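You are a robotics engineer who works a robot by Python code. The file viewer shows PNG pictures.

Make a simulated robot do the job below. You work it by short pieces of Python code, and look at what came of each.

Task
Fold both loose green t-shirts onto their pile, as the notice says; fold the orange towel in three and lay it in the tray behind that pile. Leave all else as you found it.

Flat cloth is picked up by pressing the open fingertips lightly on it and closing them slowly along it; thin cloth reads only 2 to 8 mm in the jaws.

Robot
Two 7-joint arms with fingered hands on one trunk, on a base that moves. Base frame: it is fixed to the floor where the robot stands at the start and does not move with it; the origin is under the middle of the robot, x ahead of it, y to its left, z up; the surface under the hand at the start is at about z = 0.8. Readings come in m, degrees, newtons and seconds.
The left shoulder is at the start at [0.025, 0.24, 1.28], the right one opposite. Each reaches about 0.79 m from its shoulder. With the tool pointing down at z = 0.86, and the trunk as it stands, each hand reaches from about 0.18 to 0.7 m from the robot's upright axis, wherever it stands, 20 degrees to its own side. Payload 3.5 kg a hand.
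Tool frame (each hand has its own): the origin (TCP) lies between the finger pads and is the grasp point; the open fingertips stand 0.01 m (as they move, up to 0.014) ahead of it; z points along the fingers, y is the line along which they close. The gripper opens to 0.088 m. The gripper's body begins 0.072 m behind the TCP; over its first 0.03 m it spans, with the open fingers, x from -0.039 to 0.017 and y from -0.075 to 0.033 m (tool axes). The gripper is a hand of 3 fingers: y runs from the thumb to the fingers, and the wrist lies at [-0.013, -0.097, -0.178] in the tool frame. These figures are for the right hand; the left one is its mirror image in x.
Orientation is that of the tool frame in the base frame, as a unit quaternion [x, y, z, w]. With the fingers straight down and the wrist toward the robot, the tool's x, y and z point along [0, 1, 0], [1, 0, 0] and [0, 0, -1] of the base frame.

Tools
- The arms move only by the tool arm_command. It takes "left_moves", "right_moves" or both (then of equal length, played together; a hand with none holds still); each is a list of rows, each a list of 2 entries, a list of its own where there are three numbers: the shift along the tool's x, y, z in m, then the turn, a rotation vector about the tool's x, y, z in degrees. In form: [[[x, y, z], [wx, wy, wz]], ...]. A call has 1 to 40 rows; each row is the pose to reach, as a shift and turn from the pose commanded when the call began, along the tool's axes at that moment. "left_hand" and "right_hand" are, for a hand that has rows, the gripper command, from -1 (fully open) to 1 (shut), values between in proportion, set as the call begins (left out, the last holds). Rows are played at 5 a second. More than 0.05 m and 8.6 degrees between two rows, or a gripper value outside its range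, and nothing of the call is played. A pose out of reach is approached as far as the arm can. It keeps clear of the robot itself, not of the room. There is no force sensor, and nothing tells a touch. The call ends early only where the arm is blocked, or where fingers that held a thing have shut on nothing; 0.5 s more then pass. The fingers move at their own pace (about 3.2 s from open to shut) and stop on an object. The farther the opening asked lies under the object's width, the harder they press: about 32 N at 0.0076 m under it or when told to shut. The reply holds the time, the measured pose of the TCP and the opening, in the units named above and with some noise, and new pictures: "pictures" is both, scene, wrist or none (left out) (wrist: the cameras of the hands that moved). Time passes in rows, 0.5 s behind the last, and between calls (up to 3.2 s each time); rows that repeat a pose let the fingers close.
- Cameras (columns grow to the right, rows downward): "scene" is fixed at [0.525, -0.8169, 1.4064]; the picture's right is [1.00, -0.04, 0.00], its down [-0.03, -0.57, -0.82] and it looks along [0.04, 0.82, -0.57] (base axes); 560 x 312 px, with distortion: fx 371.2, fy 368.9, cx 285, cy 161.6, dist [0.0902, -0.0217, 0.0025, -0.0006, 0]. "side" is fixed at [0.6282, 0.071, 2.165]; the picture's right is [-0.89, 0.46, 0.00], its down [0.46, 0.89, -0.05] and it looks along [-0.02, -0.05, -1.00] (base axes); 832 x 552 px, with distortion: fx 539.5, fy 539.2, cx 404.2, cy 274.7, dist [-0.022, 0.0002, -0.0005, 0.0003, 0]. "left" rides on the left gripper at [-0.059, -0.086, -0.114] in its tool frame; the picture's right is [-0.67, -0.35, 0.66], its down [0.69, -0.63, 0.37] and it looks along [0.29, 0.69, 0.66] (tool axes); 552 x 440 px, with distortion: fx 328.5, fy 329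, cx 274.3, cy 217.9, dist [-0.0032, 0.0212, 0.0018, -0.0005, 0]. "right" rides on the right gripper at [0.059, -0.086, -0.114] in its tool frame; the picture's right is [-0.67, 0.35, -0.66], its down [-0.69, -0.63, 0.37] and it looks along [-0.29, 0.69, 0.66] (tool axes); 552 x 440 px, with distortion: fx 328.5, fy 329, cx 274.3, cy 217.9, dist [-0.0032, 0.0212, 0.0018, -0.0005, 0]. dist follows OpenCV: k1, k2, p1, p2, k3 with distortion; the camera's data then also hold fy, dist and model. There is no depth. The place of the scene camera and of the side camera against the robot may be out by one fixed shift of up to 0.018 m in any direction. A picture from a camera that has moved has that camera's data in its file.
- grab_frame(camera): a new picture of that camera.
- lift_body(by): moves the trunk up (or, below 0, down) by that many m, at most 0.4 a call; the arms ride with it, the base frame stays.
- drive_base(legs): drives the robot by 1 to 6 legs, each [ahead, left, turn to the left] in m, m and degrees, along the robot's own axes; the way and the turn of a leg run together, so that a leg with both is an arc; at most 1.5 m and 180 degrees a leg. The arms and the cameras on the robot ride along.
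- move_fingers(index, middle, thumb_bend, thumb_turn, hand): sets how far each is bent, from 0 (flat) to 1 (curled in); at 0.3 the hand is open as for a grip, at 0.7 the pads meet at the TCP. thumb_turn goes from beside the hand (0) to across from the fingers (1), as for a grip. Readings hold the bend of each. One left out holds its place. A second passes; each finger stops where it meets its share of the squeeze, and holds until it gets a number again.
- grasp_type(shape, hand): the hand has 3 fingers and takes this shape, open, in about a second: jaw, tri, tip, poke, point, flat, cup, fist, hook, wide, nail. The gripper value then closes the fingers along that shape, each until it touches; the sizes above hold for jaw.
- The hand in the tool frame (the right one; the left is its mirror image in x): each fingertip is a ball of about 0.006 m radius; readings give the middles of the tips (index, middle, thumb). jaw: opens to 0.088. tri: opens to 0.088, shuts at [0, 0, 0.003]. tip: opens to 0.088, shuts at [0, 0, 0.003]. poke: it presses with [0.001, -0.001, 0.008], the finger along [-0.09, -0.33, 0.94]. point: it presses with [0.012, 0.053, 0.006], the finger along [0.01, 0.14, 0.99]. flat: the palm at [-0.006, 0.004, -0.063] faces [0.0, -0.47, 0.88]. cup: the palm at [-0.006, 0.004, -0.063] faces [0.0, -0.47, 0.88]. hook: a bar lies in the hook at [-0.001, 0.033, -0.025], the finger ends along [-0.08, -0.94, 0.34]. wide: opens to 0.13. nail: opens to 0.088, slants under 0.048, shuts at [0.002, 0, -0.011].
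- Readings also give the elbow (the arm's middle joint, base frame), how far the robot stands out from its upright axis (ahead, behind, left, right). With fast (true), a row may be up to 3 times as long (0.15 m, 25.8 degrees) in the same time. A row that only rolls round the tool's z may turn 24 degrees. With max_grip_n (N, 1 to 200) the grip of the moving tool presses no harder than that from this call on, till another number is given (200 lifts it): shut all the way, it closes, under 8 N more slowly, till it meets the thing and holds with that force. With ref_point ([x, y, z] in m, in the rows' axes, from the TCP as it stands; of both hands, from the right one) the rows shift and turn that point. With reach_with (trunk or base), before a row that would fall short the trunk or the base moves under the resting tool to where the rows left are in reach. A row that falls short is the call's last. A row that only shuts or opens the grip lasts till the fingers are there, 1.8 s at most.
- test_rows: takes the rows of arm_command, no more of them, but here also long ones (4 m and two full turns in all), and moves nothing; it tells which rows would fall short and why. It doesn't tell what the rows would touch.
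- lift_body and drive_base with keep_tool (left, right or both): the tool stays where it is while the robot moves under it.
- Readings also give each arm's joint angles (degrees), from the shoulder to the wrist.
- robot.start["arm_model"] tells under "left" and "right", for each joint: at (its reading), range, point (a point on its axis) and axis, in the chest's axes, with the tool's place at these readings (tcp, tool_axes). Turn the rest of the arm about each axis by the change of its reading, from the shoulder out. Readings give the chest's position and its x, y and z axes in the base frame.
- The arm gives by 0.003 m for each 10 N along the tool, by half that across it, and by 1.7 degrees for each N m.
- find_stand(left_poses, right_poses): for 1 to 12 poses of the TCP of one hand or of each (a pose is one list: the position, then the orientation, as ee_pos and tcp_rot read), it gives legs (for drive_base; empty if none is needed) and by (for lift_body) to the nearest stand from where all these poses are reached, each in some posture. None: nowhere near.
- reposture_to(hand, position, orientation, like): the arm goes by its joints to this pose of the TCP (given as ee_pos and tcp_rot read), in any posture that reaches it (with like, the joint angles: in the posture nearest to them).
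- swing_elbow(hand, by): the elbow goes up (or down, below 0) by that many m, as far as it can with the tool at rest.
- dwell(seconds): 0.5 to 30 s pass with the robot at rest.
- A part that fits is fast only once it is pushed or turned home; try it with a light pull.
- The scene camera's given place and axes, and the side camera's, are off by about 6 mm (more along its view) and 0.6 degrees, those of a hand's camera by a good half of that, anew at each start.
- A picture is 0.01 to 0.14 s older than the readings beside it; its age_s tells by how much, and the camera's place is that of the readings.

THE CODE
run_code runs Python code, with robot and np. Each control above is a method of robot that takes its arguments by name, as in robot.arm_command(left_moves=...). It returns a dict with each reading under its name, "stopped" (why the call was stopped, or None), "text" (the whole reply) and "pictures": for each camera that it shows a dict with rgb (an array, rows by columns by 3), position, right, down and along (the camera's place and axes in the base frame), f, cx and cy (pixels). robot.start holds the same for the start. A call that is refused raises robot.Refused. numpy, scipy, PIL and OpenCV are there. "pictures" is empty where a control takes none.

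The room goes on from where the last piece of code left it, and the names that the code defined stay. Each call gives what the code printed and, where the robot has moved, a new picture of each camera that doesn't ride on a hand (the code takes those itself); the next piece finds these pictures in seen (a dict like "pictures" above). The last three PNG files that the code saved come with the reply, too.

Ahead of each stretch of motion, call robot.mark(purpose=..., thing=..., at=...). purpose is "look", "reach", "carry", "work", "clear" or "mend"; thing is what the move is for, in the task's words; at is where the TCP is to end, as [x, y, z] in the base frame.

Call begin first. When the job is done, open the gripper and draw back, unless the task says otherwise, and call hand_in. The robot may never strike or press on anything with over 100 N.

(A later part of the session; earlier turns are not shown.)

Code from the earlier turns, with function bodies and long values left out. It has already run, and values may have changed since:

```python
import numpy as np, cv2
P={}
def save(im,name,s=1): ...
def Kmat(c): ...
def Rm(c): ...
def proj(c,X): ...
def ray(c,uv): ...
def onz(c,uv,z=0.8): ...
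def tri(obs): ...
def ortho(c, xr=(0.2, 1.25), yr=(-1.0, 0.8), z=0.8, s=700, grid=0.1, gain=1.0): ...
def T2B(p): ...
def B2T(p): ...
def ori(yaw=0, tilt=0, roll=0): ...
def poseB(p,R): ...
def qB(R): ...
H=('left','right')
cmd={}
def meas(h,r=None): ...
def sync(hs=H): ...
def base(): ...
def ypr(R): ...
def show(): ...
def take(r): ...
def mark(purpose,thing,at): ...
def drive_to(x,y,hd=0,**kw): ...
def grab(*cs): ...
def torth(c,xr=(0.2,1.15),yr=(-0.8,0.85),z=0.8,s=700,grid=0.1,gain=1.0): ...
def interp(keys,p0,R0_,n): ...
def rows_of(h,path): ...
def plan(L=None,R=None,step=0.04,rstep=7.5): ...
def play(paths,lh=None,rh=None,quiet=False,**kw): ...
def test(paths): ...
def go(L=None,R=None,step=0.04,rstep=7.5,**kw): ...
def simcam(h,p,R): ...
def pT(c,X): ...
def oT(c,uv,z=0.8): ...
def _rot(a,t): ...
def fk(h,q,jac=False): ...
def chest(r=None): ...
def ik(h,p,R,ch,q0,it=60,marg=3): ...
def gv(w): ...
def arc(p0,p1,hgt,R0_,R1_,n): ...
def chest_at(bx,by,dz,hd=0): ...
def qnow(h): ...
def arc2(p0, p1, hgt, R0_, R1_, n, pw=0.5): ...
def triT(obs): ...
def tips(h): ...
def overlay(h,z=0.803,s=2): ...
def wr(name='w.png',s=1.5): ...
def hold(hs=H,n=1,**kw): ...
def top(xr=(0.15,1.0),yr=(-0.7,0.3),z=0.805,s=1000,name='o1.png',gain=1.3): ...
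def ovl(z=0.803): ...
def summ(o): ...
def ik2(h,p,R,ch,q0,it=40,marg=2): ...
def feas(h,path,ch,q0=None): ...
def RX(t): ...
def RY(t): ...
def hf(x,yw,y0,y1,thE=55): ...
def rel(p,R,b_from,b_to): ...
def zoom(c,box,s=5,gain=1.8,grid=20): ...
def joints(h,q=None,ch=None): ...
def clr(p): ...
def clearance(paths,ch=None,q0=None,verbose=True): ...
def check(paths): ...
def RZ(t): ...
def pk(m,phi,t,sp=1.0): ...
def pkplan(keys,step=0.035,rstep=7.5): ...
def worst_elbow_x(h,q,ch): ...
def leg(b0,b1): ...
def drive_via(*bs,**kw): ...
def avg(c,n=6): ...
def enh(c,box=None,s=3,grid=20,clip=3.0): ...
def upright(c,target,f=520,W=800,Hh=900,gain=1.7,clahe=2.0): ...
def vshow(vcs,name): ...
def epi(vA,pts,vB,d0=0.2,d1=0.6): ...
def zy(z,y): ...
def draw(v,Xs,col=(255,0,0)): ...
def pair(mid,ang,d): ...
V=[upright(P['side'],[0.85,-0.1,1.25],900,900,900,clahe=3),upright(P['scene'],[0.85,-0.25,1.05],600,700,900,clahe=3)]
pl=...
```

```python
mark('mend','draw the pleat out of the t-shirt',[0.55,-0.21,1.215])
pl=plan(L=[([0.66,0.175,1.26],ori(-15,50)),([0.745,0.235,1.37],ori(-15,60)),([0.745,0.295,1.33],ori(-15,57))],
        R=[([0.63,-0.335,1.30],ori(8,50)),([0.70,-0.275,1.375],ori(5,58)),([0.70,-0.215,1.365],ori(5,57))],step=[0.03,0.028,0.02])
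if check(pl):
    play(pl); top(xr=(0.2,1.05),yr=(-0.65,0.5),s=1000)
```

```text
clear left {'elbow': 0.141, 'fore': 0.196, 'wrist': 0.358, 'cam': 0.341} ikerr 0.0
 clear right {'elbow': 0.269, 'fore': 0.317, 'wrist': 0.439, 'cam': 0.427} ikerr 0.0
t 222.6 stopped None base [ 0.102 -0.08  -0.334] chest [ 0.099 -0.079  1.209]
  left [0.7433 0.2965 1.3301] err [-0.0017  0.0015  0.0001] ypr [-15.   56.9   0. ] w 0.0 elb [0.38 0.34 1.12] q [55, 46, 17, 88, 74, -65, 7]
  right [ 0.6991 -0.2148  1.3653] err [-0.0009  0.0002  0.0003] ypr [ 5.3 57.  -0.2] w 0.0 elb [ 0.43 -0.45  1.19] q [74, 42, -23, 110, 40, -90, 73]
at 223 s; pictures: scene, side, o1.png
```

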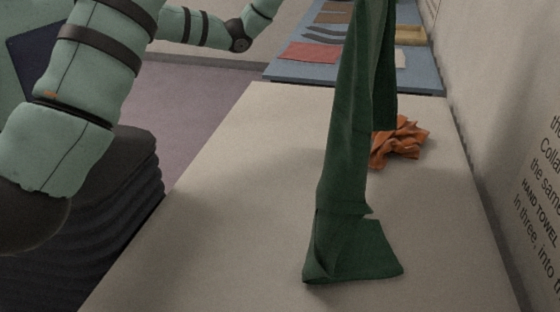

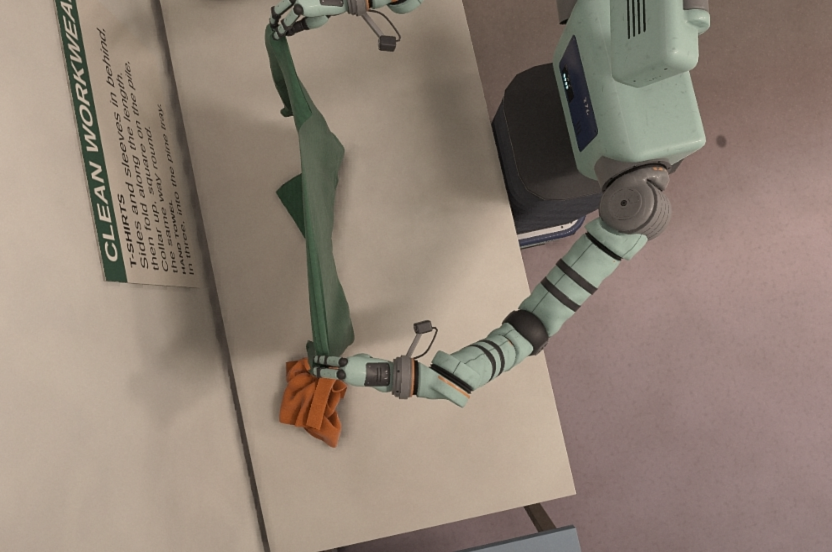

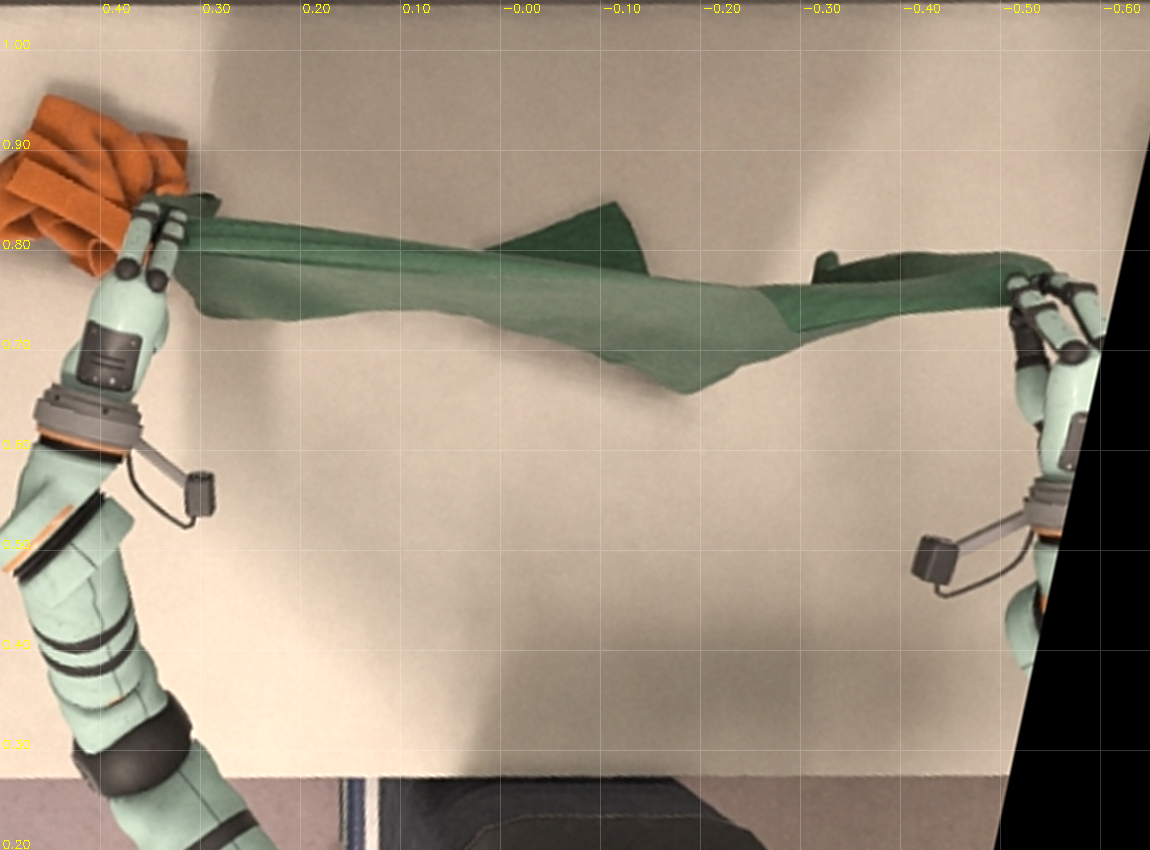

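```python
mark('work','lay the t-shirt flat, face down',[0.52,-0.215,1.18])
pl=plan(L=[([0.735,0.298,1.30],ori(-15,54)),([0.565,0.302,1.135],ori(-15,38))],R=[([0.69,-0.213,1.335],ori(5,54)),([0.53,-0.210,1.17],ori(8,30))],step=0.025)
if not check(pl):
    pl=plan(L=[([0.735,0.298,1.30],ori(-15,54)),([0.60,0.302,1.17],ori(-15,38))],R=[([0.69,-0.213,1.335],ori(5,54)),([0.565,-0.210,1.205],ori(8,32))],step=0.025)
if check(pl):
    play(pl); top(xr=(0.2,1.05),yr=(-0.65,0.5),s=1000)
```

```text
clear left {'elbow': 0.18, 'fore': 0.217, 'wrist': 0.364, 'cam': 0.347} ikerr 0.0
 clear right {'elbow': 0.153, 'fore': 0.223, 'wrist': 0.424, 'cam': 0.401} ikerr 0.0121
right hand would fall short: row 12 (row 12: joint 4 at its end (1 is at the shoulder); short by 0.014 m and 1.0 degrees; another posture of the arm reaches the last pose; with reach_with the robot looks for a place from which the rows are in reach)
left 
 clear left {'elbow': 0.194, 'fore': 0.244, 'wrist': 0.399, 'cam': 0.382} ikerr 0.0
 clear right {'elbow': 0.256, 'fore': 0.307, 'wrist': 0.453, 'cam': 0.431} ikerr 0.0
t 226.0 stopped None base [ 0.102 -0.08  -0.334] chest [ 0.097 -0.08   1.21 ]
  left [0.5973 0.3028 1.1707] err [-0.0027  0.0008  0.0007] ypr [-14.8  37.9   0. ] w 0.0 elb [0.24 0.39 1.03] q [19, 49, 28, 120, 84, -80, 24]
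  right [ 0.5632 -0.2115  1.2052] err [-0.0018 -0.0015  0.0002] ypr [ 8.1 32.3 -0.2] w 0.0 elb [ 0.4  -0.47  1.12] q [59, 43, -22, 139, 75, -131, 100]
at 226 s; pictures: scene, side, o1.png
```

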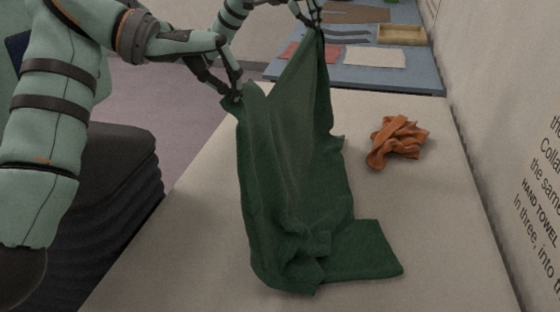

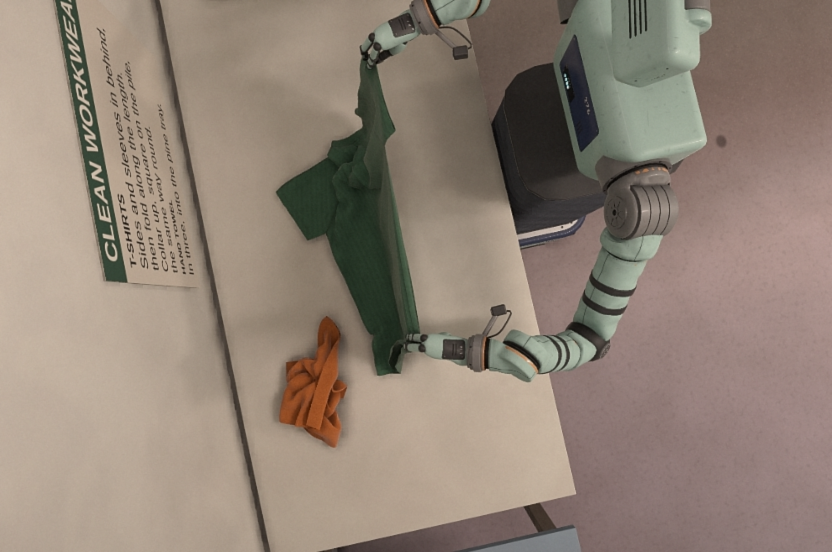

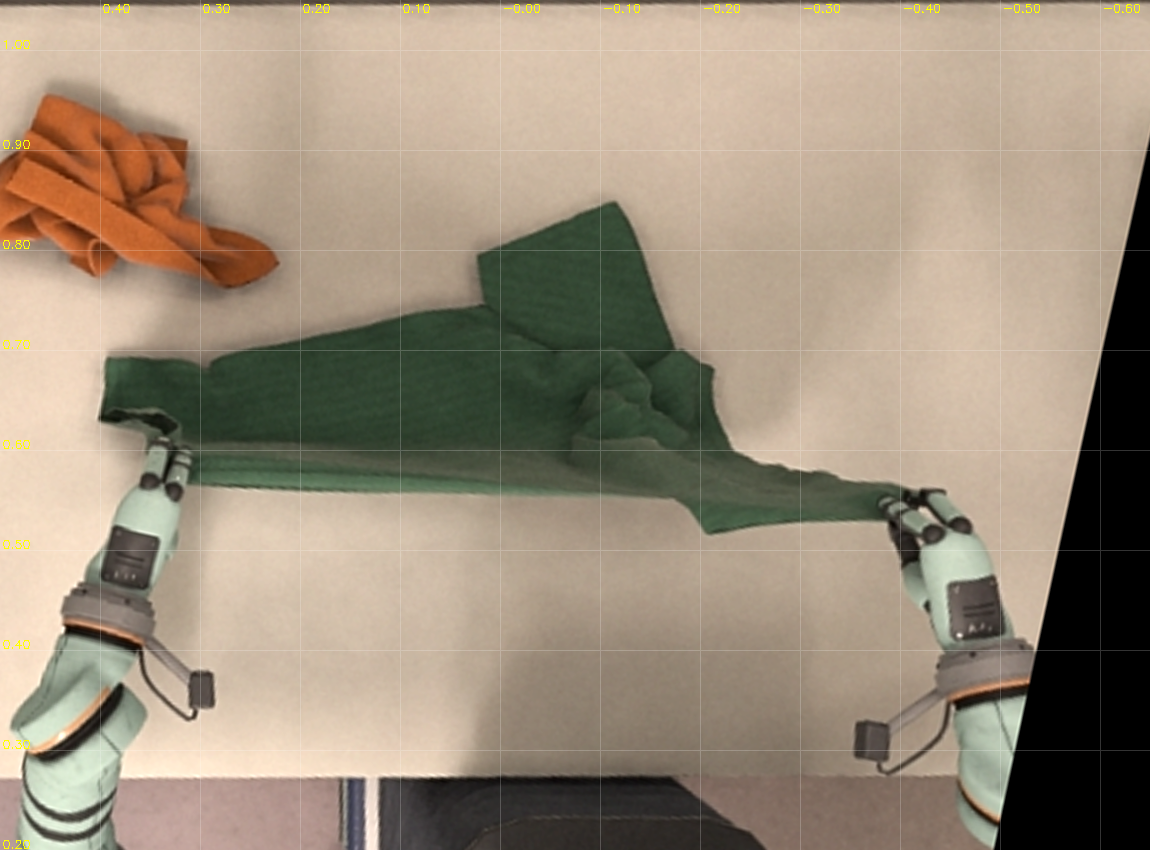

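```python
mark('mend','lift the t-shirt free to lay it anew',[0.84,-0.37,1.59])
for xl in (0.885,0.87,0.855):
    pl=plan(L=[([0.74,0.27,1.36],ori(-15,57)),([xl,0.138,1.56],ori(-12,75))],R=[([0.70,-0.24,1.395],ori(5,57)),([xl-0.04,-0.372,1.585],ori(0,75))],step=0.035)
    if check(pl): break
play(pl)
```

```text
clear left {'elbow': 0.2, 'fore': 0.256, 'wrist': 0.328, 'cam': 0.306} ikerr 0.0192
 clear right {'elbow': 0.279, 'fore': 0.328, 'wrist': 0.375, 'cam': 0.337} ikerr 0.0
left hand would fall short: row 16 (row 16: the arm is stretched; short by 0.026 m and 2.0 degrees; the last pose is in reach with the trunk moved by 0.1 m; with reach_with the robot looks for a place from which the rows are in reach)
left 
 clear left {'elbow': 0.2, 'fore': 0.256, 'wrist': 0.343, 'cam': 0.321} ikerr 0.0049
 clear right {'elbow': 0.279, 'fore': 0.328, 'wrist': 0.39, 'cam': 0.352} ikerr 0.0
left hand would fall short: row 15 (row 15: the arm is stretched; short by 0.006 m and 0.0 degrees; the last pose is in reach with the trunk moved by 0.05 m; with reach_with the robot looks for a place from which the rows are in reach)
left 
 clear left {'elbow': 0.2, 'fore': 0.256, 'wrist': 0.358, 'cam': 0.336} ikerr 0.0
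 clear right {'elbow': 0.279, 'fore': 0.328, 'wrist': 0.405, 'cam': 0.367} ikerr 0.0
t 231.5 stopped None base [ 0.102 -0.08  -0.334] chest [ 0.099 -0.081  1.21 ]
  left [0.8555 0.1385 1.5612] err [0.0005 0.0005 0.0012] ypr [-12.1  74.9   0.2] w 0.0 elb [0.44 0.19 1.33] q [106, 32, -1, 32, 51, -28, -10]
  right [ 0.8131 -0.3725  1.586 ] err [-0.0019 -0.0005  0.001 ] ypr [-0.1 74.8  0.1] w 0.0 elb [ 0.42 -0.42  1.33] q [102, 46, -21, 50, 36, -38, 30]
at 232 s; pictures: scene, side
```

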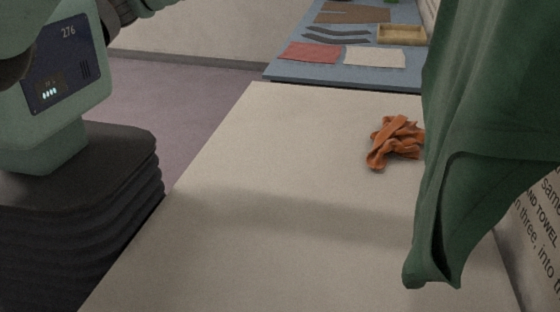

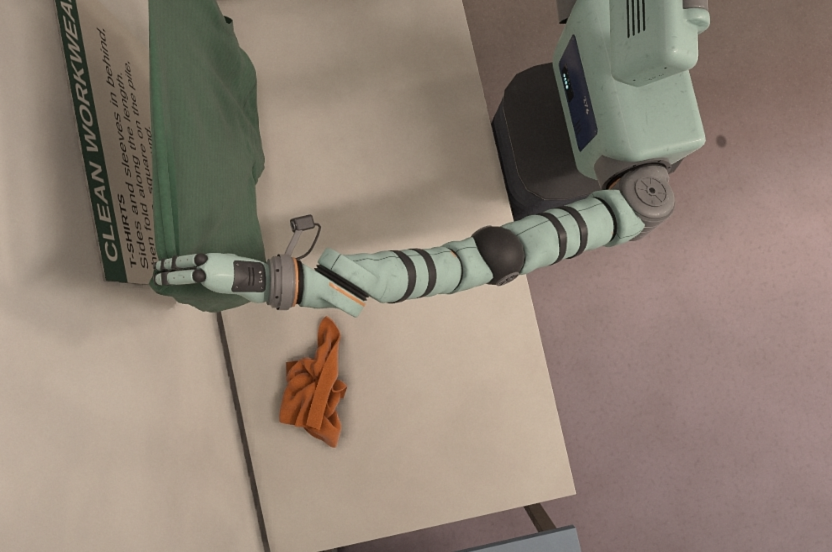

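```python
grab('side','scene')
V=[upright(P['side'],[0.85,-0.15,1.2],1100,900,900,clahe=3),upright(P['scene'],[0.85,-0.25,1.05],600,700,900,clahe=3)]
vshow(V,'a.png')
```

```text
at 234 s; pictures: a.png
```

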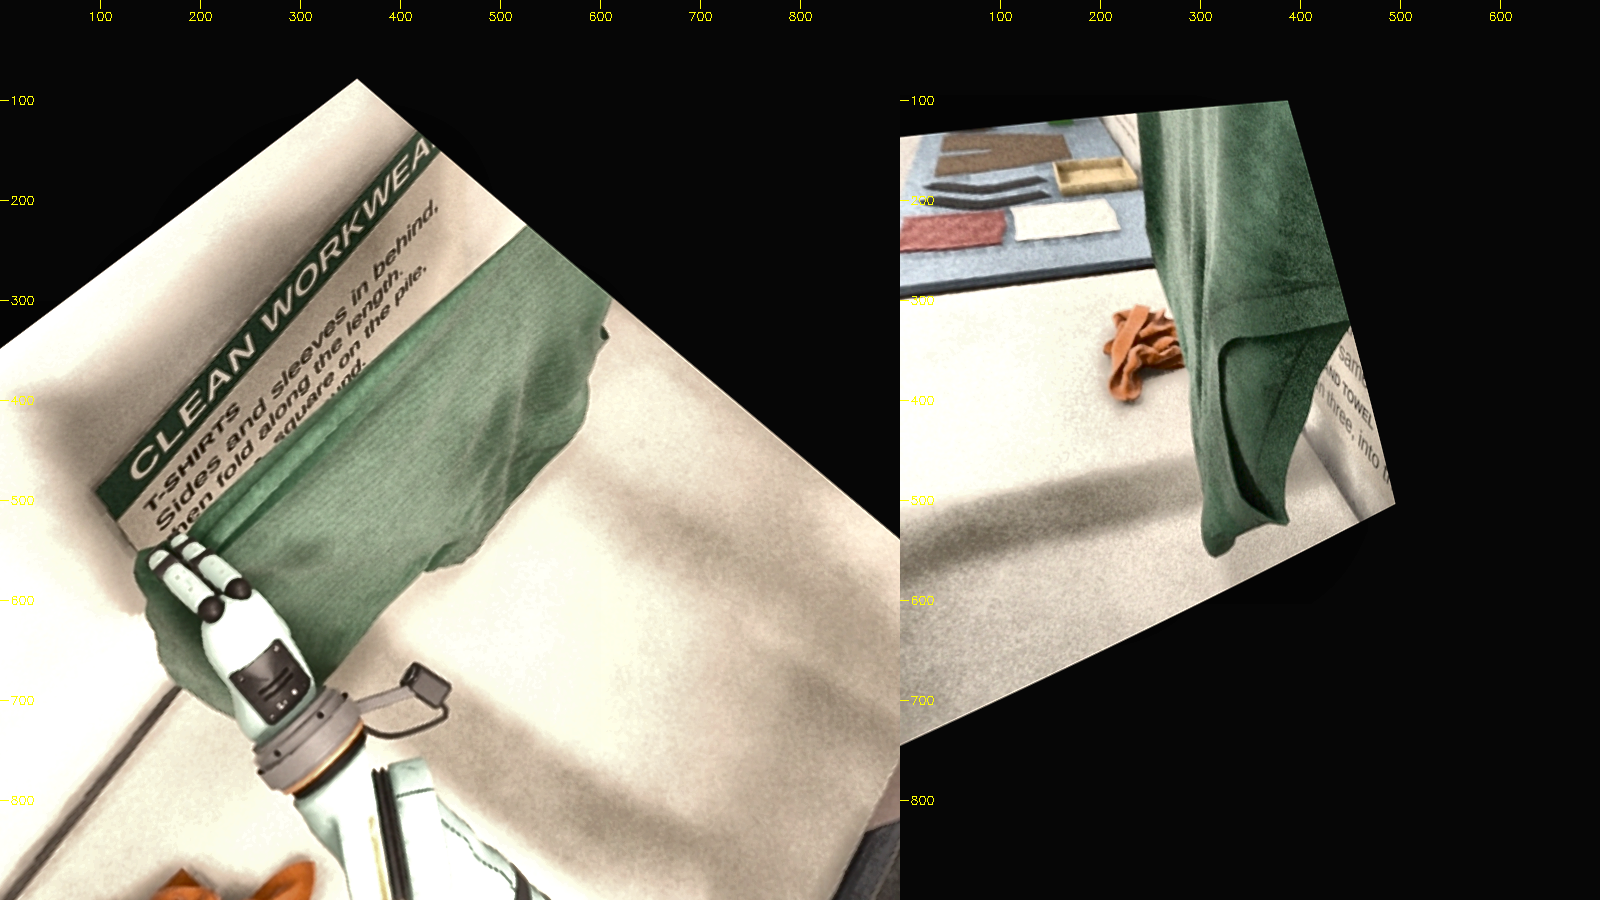

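```python
mark('work','lay the t-shirt flat, face down',[0.565,-0.372,1.245])
pl=plan(L=[([0.88,0.138,1.515],ori(-12,73)),([0.75,0.138,1.37],ori(-15,60)),([0.60,0.138,1.215],ori(-15,40))],
        R=[([0.85,-0.372,1.54],ori(0,73)),([0.72,-0.372,1.395],ori(5,58)),([0.565,-0.372,1.24],ori(10,38))],step=[0.02,0.03,0.03])
if check(pl):
    play(pl); top(xr=(0.2,1.05),yr=(-0.65,0.5),s=1000)
```

```text
clear left {'elbow': 0.2, 'fore': 0.261, 'wrist': 0.335, 'cam': 0.313} ikerr 0.0
 clear right {'elbow': 0.269, 'fore': 0.321, 'wrist': 0.372, 'cam': 0.334} ikerr 0.0
t 238.1 stopped None base [ 0.102 -0.08  -0.334] chest [ 0.098 -0.081  1.21 ]
  left [0.5988 0.1374 1.2151] err [-0.0012 -0.0006  0.0001] ypr [-14.9  39.7   0.2] w 0.0 elb [0.34 0.31 1.04] q [41, 35, 7, 134, 68, -106, 54]
  right [ 0.5641 -0.3729  1.2405] err [-0.0009 -0.0009  0.0005] ypr [ 9.9 38.2  0.2] w 0.0 elb [ 0.22 -0.61  1.18] q [26, 80, 11, 135, 75, -74, 68]
at 238 s; pictures: scene, side, o1.png
```

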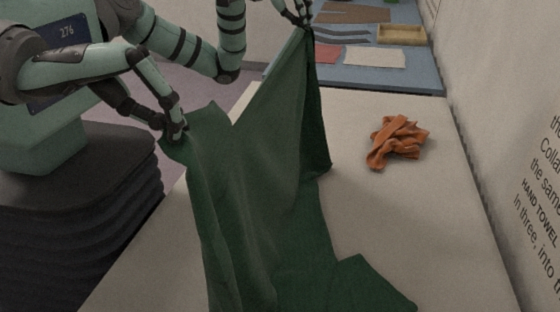

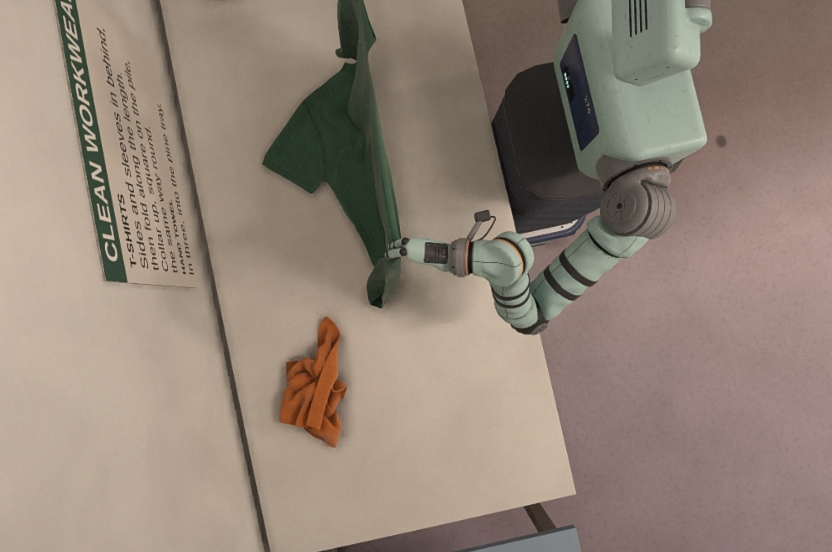

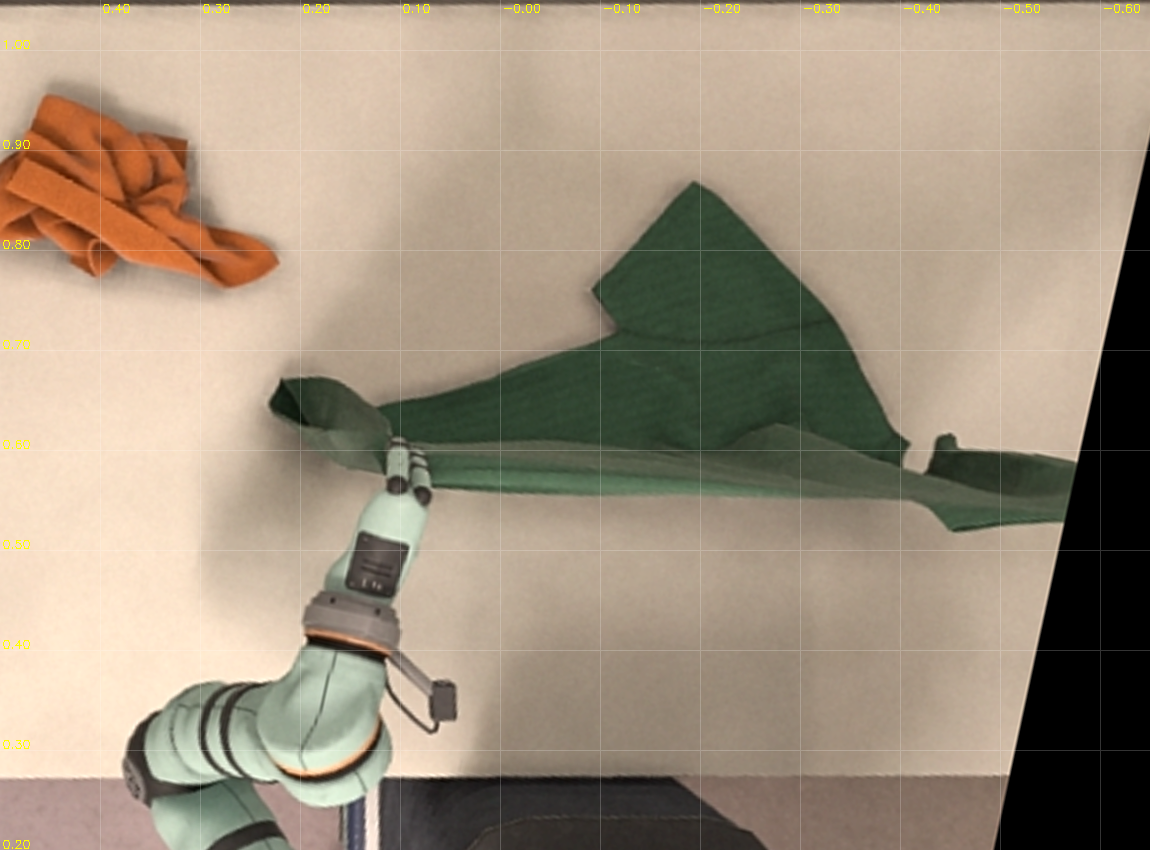

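```python
print(base())
show()
grab('scene','side')
```

```text
[ 0.1024 -0.0803 -0.3337]
t 238.1 stopped None base [ 0.102 -0.08  -0.334] chest [ 0.098 -0.081  1.21 ]
  left [0.5988 0.1374 1.2151] err [-0.0012 -0.0006  0.0001] ypr [-14.9  39.7   0.2] w 0.0 elb [0.34 0.31 1.04] q [41, 35, 7, 134, 68, -106, 54]
  right [ 0.5641 -0.3729  1.2405] err [-0.0009 -0.0009  0.0005] ypr [ 9.9 38.2  0.2] w 0.0 elb [ 0.22 -0.61  1.18] q [26, 80, 11, 135, 75, -74, 68]
at 241 s; pictures: none, as the robot has not moved
```

```python
top(xr=(0.0,1.05),yr=(-0.7,0.6),z=0.805,s=800)
save(P['scene']['rgb'],'o2.png',2)
save(P['side']['rgb'],'o3.png',1.3)
```

```text
at 241 s; pictures: o1.png, o2.png, o3.png
```

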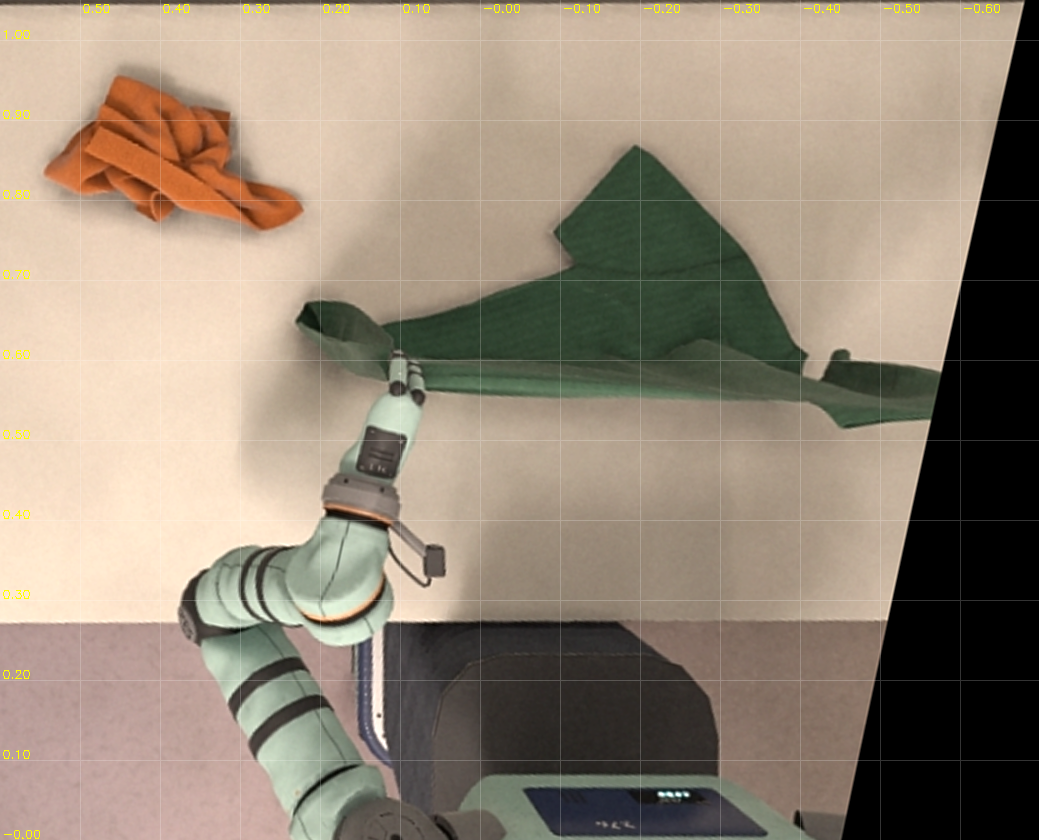

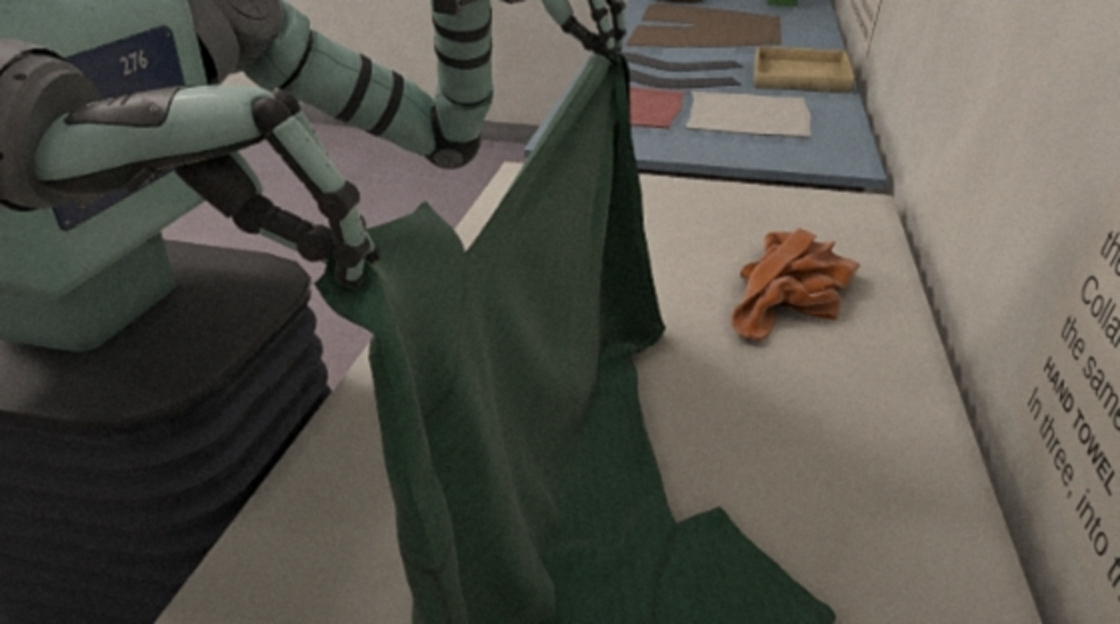

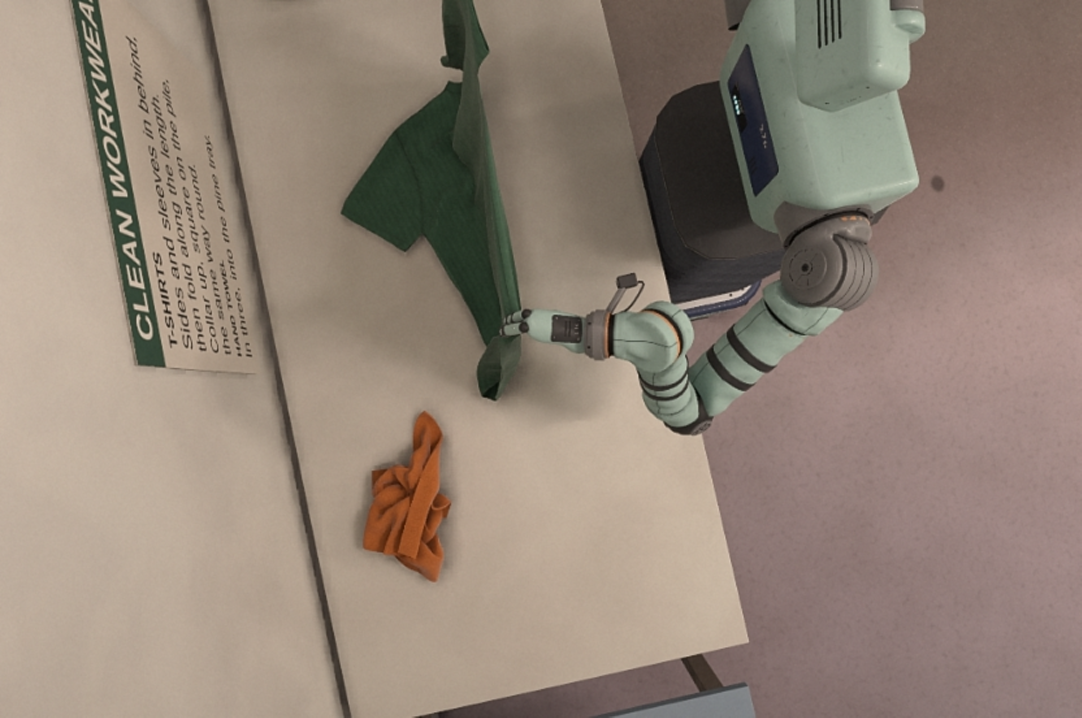

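```python
grab('left','right')
v1=upright(P['right'],(0.55,-0.35,0.9),f=480,W=800,Hh=800)
v2=upright(P['left'],(0.6,-0.15,0.9),f=480,W=800,Hh=800)
save(np.hstack([v2['rgb'],v1['rgb']]),'o1.png')
wr()
```

```text
at 241 s; pictures: o1.png, w.png
```

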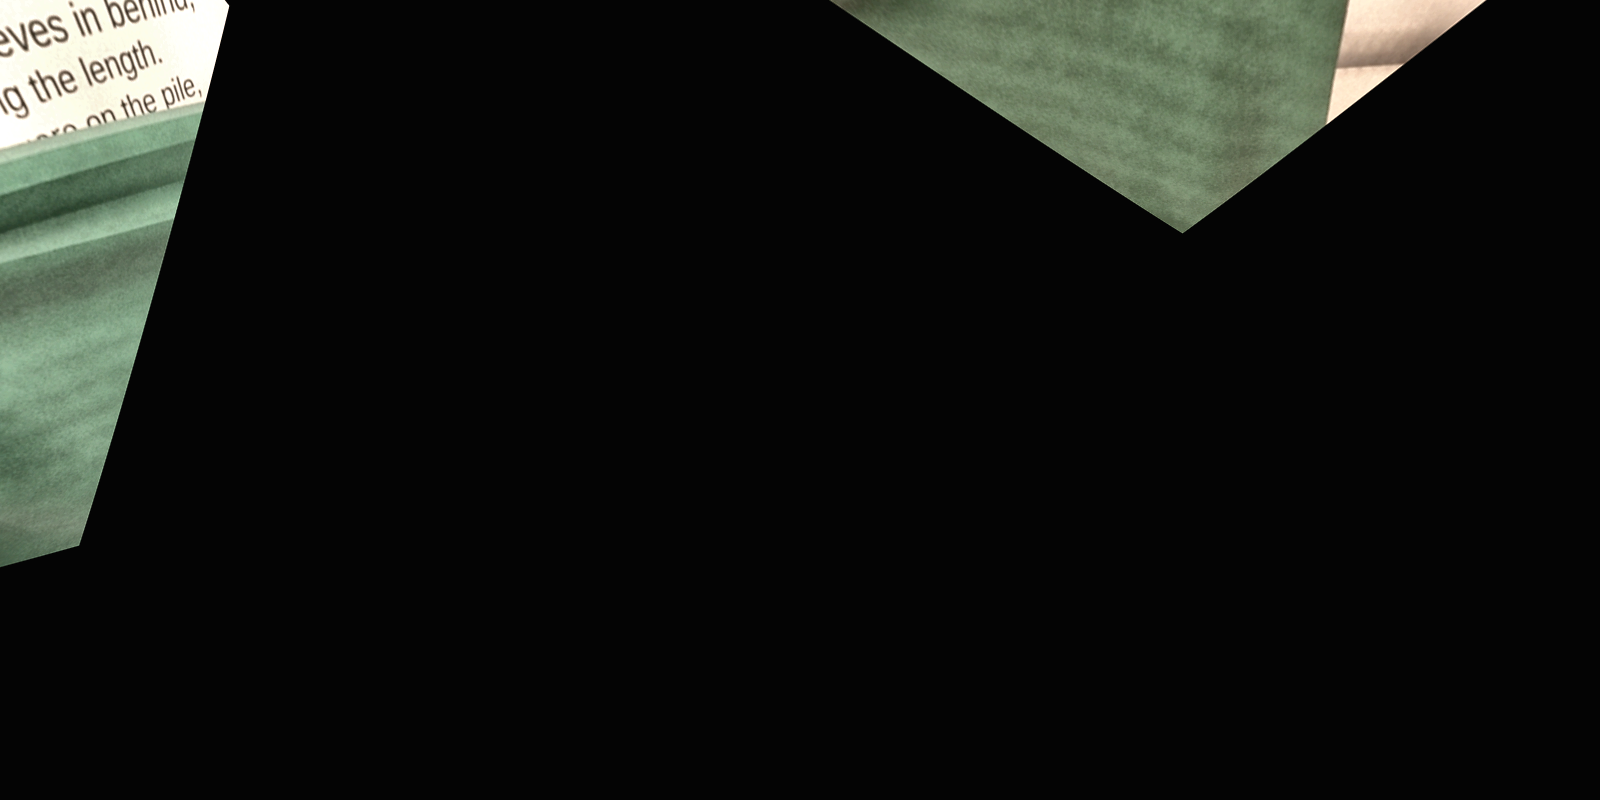

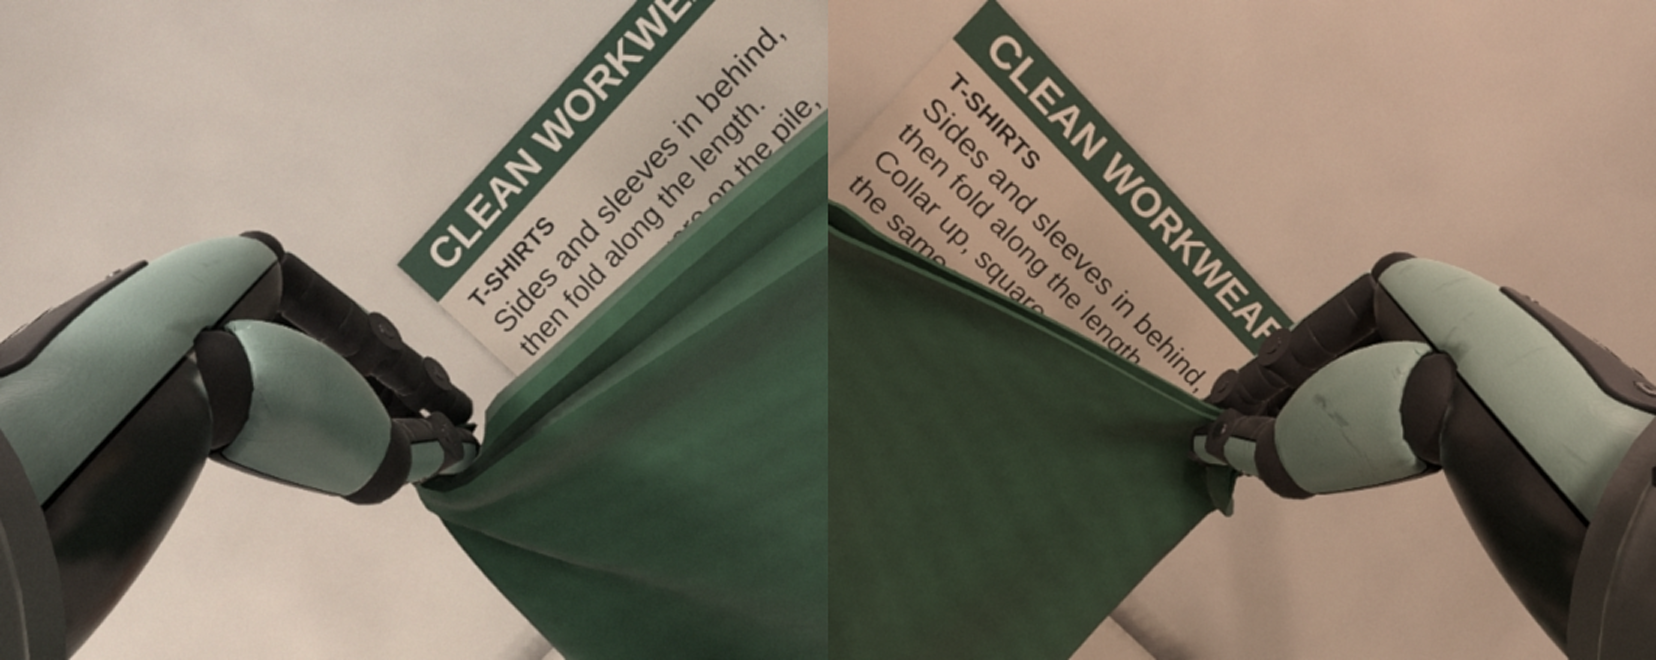

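```python
pL,RL=cmd['left'];pR,RR_=cmd['right']
def laypath(d,dy,n,dxl=0,dxr=0,tl=None,tr=None):
    return {'left':interp([(pL+[-d+dxl,dy,-d],RL if tl is None else tl)],pL,RL,[n]),'right':interp([(pR+[-d+dxr,dy,-d],RR_ if tr is None else tr)],pR,RR_,[n])}
for bx,by in[(-0.10,-0.03),(-0.14,-0.03),(-0.17,0.0),(-0.14,0.03)]:
    ch=chest_at(bx,by,-0.07)
    pa=laypath(0.36,0.10,10,tl=ori(-15,40),tr=ori(10,38))
    print(bx,by)
    for h in H: print('  ',h,summ(feas(h,[cmd[h]]+pa[h],ch,q0=qnow(h))))
```

```text
-0.1 -0.03
   left  84  95 105 113 120 125 128 130 130 128 124
   right  85  98 108 117 125 132 136 139 140 139 135
-0.14 -0.03
   left  70  83  94 103 111 116 121 123 124 123 120
   right  73  87  98 108 117 124 129 133 135 134 132
-0.17 0.0
   left  57  73  85  95 104 110 115 118 120 120 118
   right  57  74  88  98 107 115 121 125 128 129 128
-0.14 0.03
   left  68  83  94 103 111 117 122 125 126 125 123
   right  64  80  92 102 111 118 124 128 130 130 128
at 241 s; pictures: none, as the robot has not moved
```

```python
mark('work','green t-shirt (second)',pR+[-0.18,0.05,-0.18])
r=drive_to(-0.14,-0.01,0,keep_tool='both'); print(r['stopped']); show()
pa=plan(L=[(pL+[-0.18,0.05,-0.18],RL)],R=[(pR+[-0.18,0.05,-0.18],RR_)],step=0.025)
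if check(pa): play(pa)
top(xr=(0.0,1.05),yr=(-0.7,0.6),z=0.805,s=800)
grab('scene');save(P['scene']['rgb'],'o2.png',2)
```

```text
None
t 246.4 stopped None base [-0.152 -0.012  0.566] chest [-0.153 -0.012  1.211]
  left [0.5882 0.1414 1.2153] err [0. 0. 0.] ypr [-14.4  39.6   0.2] w 0.0 elb [0.18 0.28 1.13] q [69, 23, -8, 71, 42, -63, 26]
  right [ 0.5566 -0.3694  1.2394] err [0. 0. 0.] ypr [10.6 38.2  0.2] w 0.0 elb [ 0.12 -0.45  1.18] q [63, 57, -16, 72, 74, -56, 19]
 clear left {'elbow': 0.231, 'fore': 0.233, 'wrist': 0.259, 'cam': 0.242} ikerr 0.0
 clear right {'elbow': 0.331, 'fore': 0.294, 'wrist': 0.296, 'cam': 0.274} ikerr 0.0
t 249.7 stopped None base [-0.152 -0.012  0.566] chest [-0.155 -0.012  1.211]
  left [0.4192 0.1881 1.0358] err [-0.0008  0.0001  0.0008] ypr [-14.9  39.9   0.4] w 0.0 elb [0.01 0.35 0.96] q [24, 26, -7, 115, 35, -59, 29]
  right [ 0.385  -0.3211  1.0602] err [-0.      0.0009  0.0002] ypr [10.  38.1  0.1] w 0.0 elb [-0.04 -0.49  1.04] q [14, 56, -3, 121, 42, -51, 46]
at 251 s; pictures: scene, side, o1.png, o2.png
```

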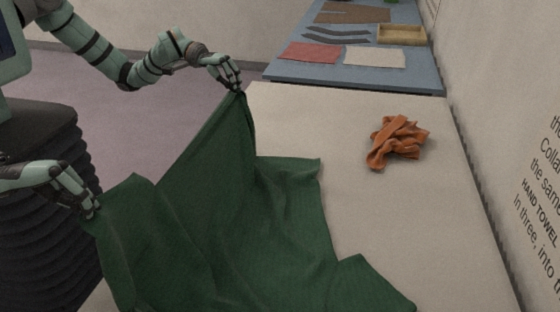

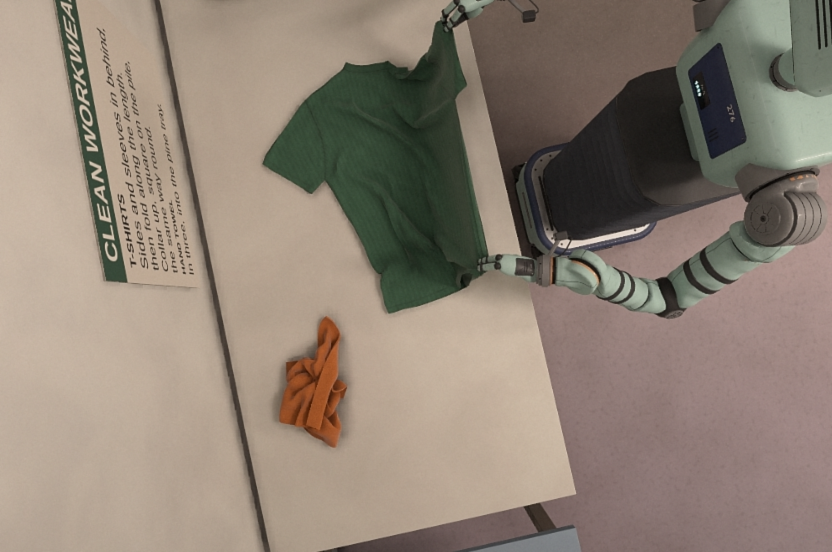

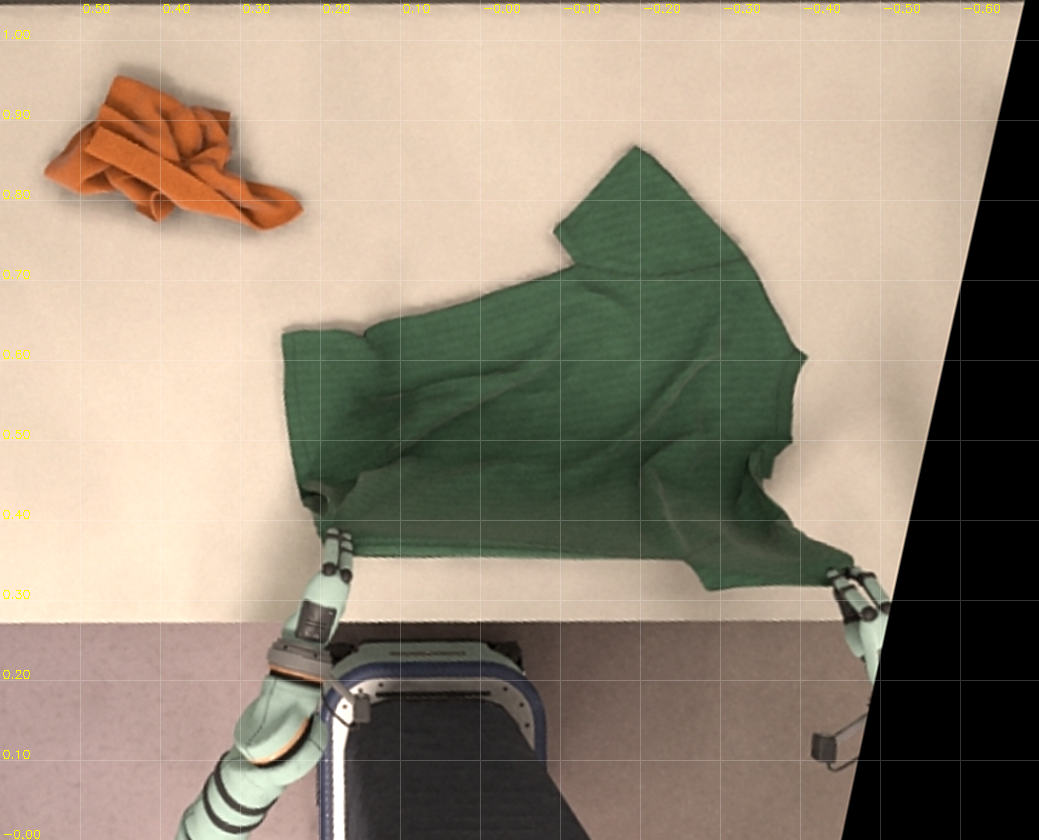

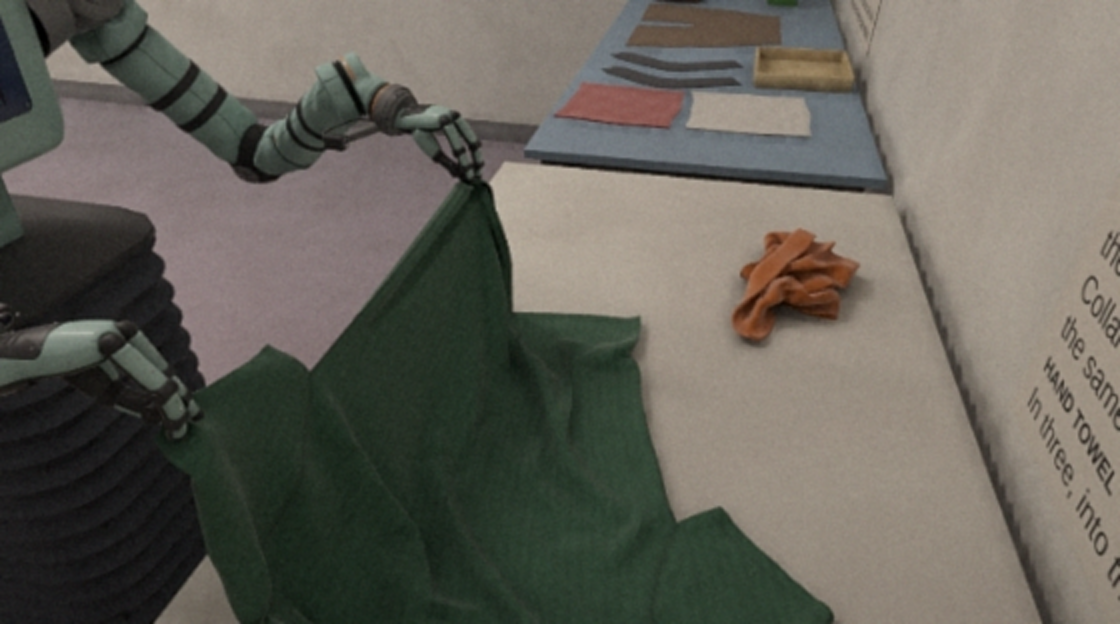

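```python
mark('work','green t-shirt (second)',(0.14,-0.17,0.86))
r=drive_to(-0.205,0.11,0); print(r['stopped']); show()
top(xr=(0.0,1.05),yr=(-0.7,0.6),z=0.805,s=800)
```

```text
None
t 252.9 stopped None base [-0.203  0.118  0.366] chest [-0.209  0.115  1.211]
  left [0.3658 0.3122 1.036 ] err [0. 0. 0.] ypr [-15.2  40.    0.2] w 0.0 elb [-0.04  0.47  0.96] q [24, 26, -7, 115, 35, -59, 29]
  right [ 0.3289 -0.1971  1.0606] err [0. 0. 0.] ypr [ 9.9 38.2  0.1] w 0.0 elb [-0.09 -0.37  1.04] q [14, 56, -3, 121, 42, -51, 46]
at 253 s; pictures: scene, side, o1.png
```

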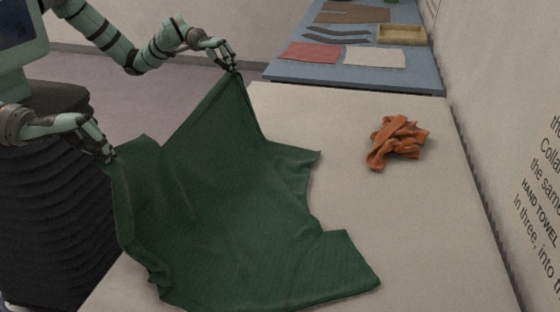

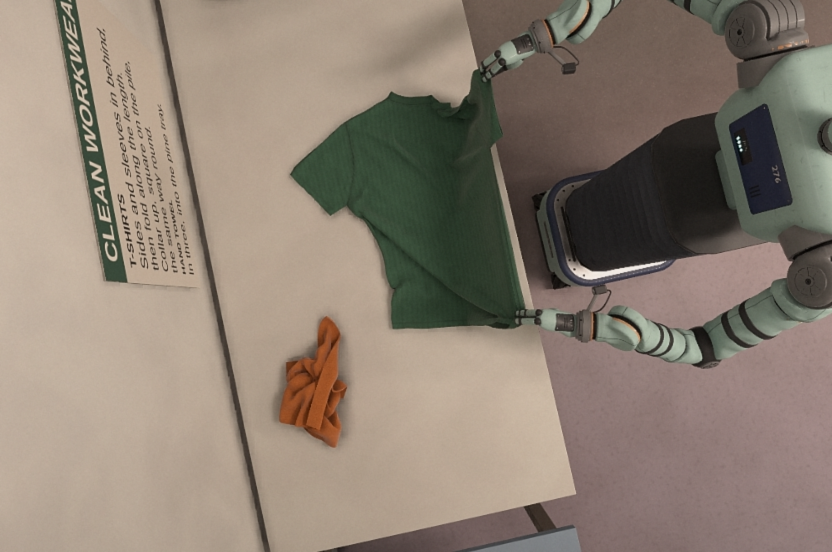

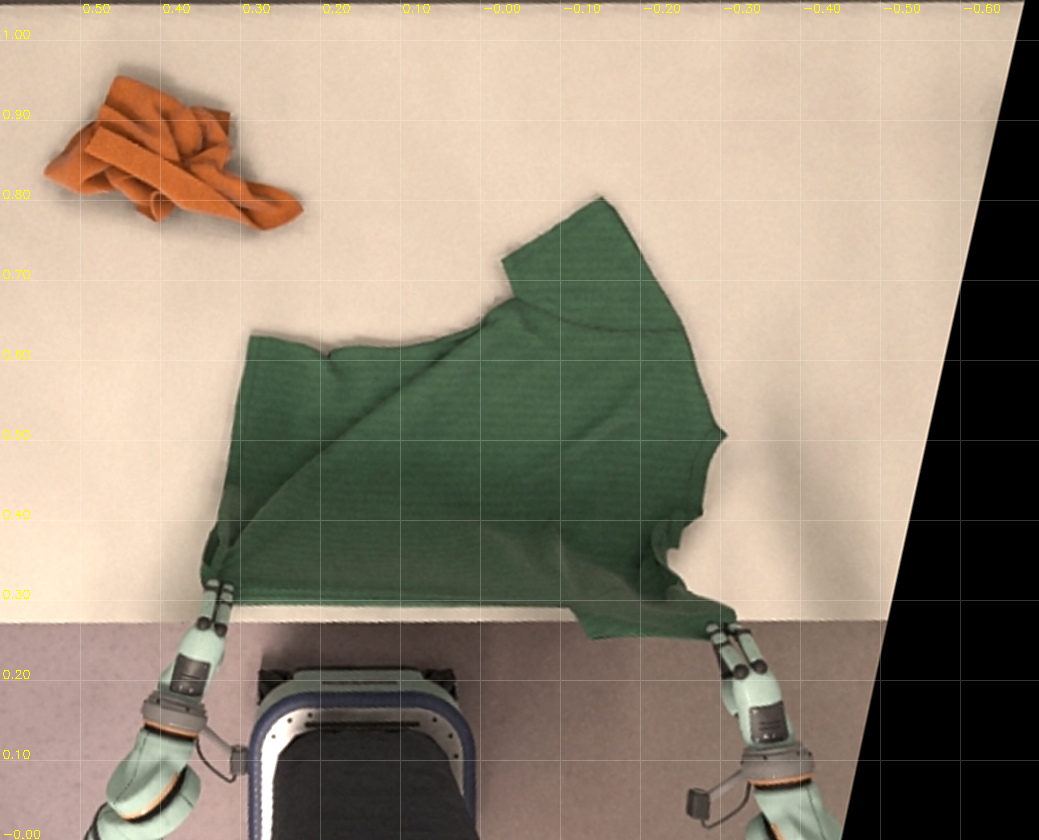

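```python
def avgim(c,n=5):
    a=[]
    for i in range(n):
        grab(c); a.append(P[c]['rgb'].astype(float))
    P[c]=dict(P[c]); P[c]['rgb']=np.mean(a,0).round().astype(np.uint8)
def crop(c,x0,y0,x1,y1,s=4,gain=2.0):
    im=P[c]['rgb'][y0:y1,x0:x1].astype(float)
    im=np.clip(255*(im/255*gain)**0.85,0,255).astype(np.uint8)
    return cv2.resize(im,None,fx=s,fy=s,interpolation=cv2.INTER_CUBIC)
avgim('scene');avgim('side');grab('left','right')
save(crop('scene',70,60,400,312,4,2.4),'o1.png')
save(crop('side',280,50,540,340,4,1.8),'o2.png')
wr()
```

```text
at 253 s; pictures: o1.png, o2.png, w.png
```

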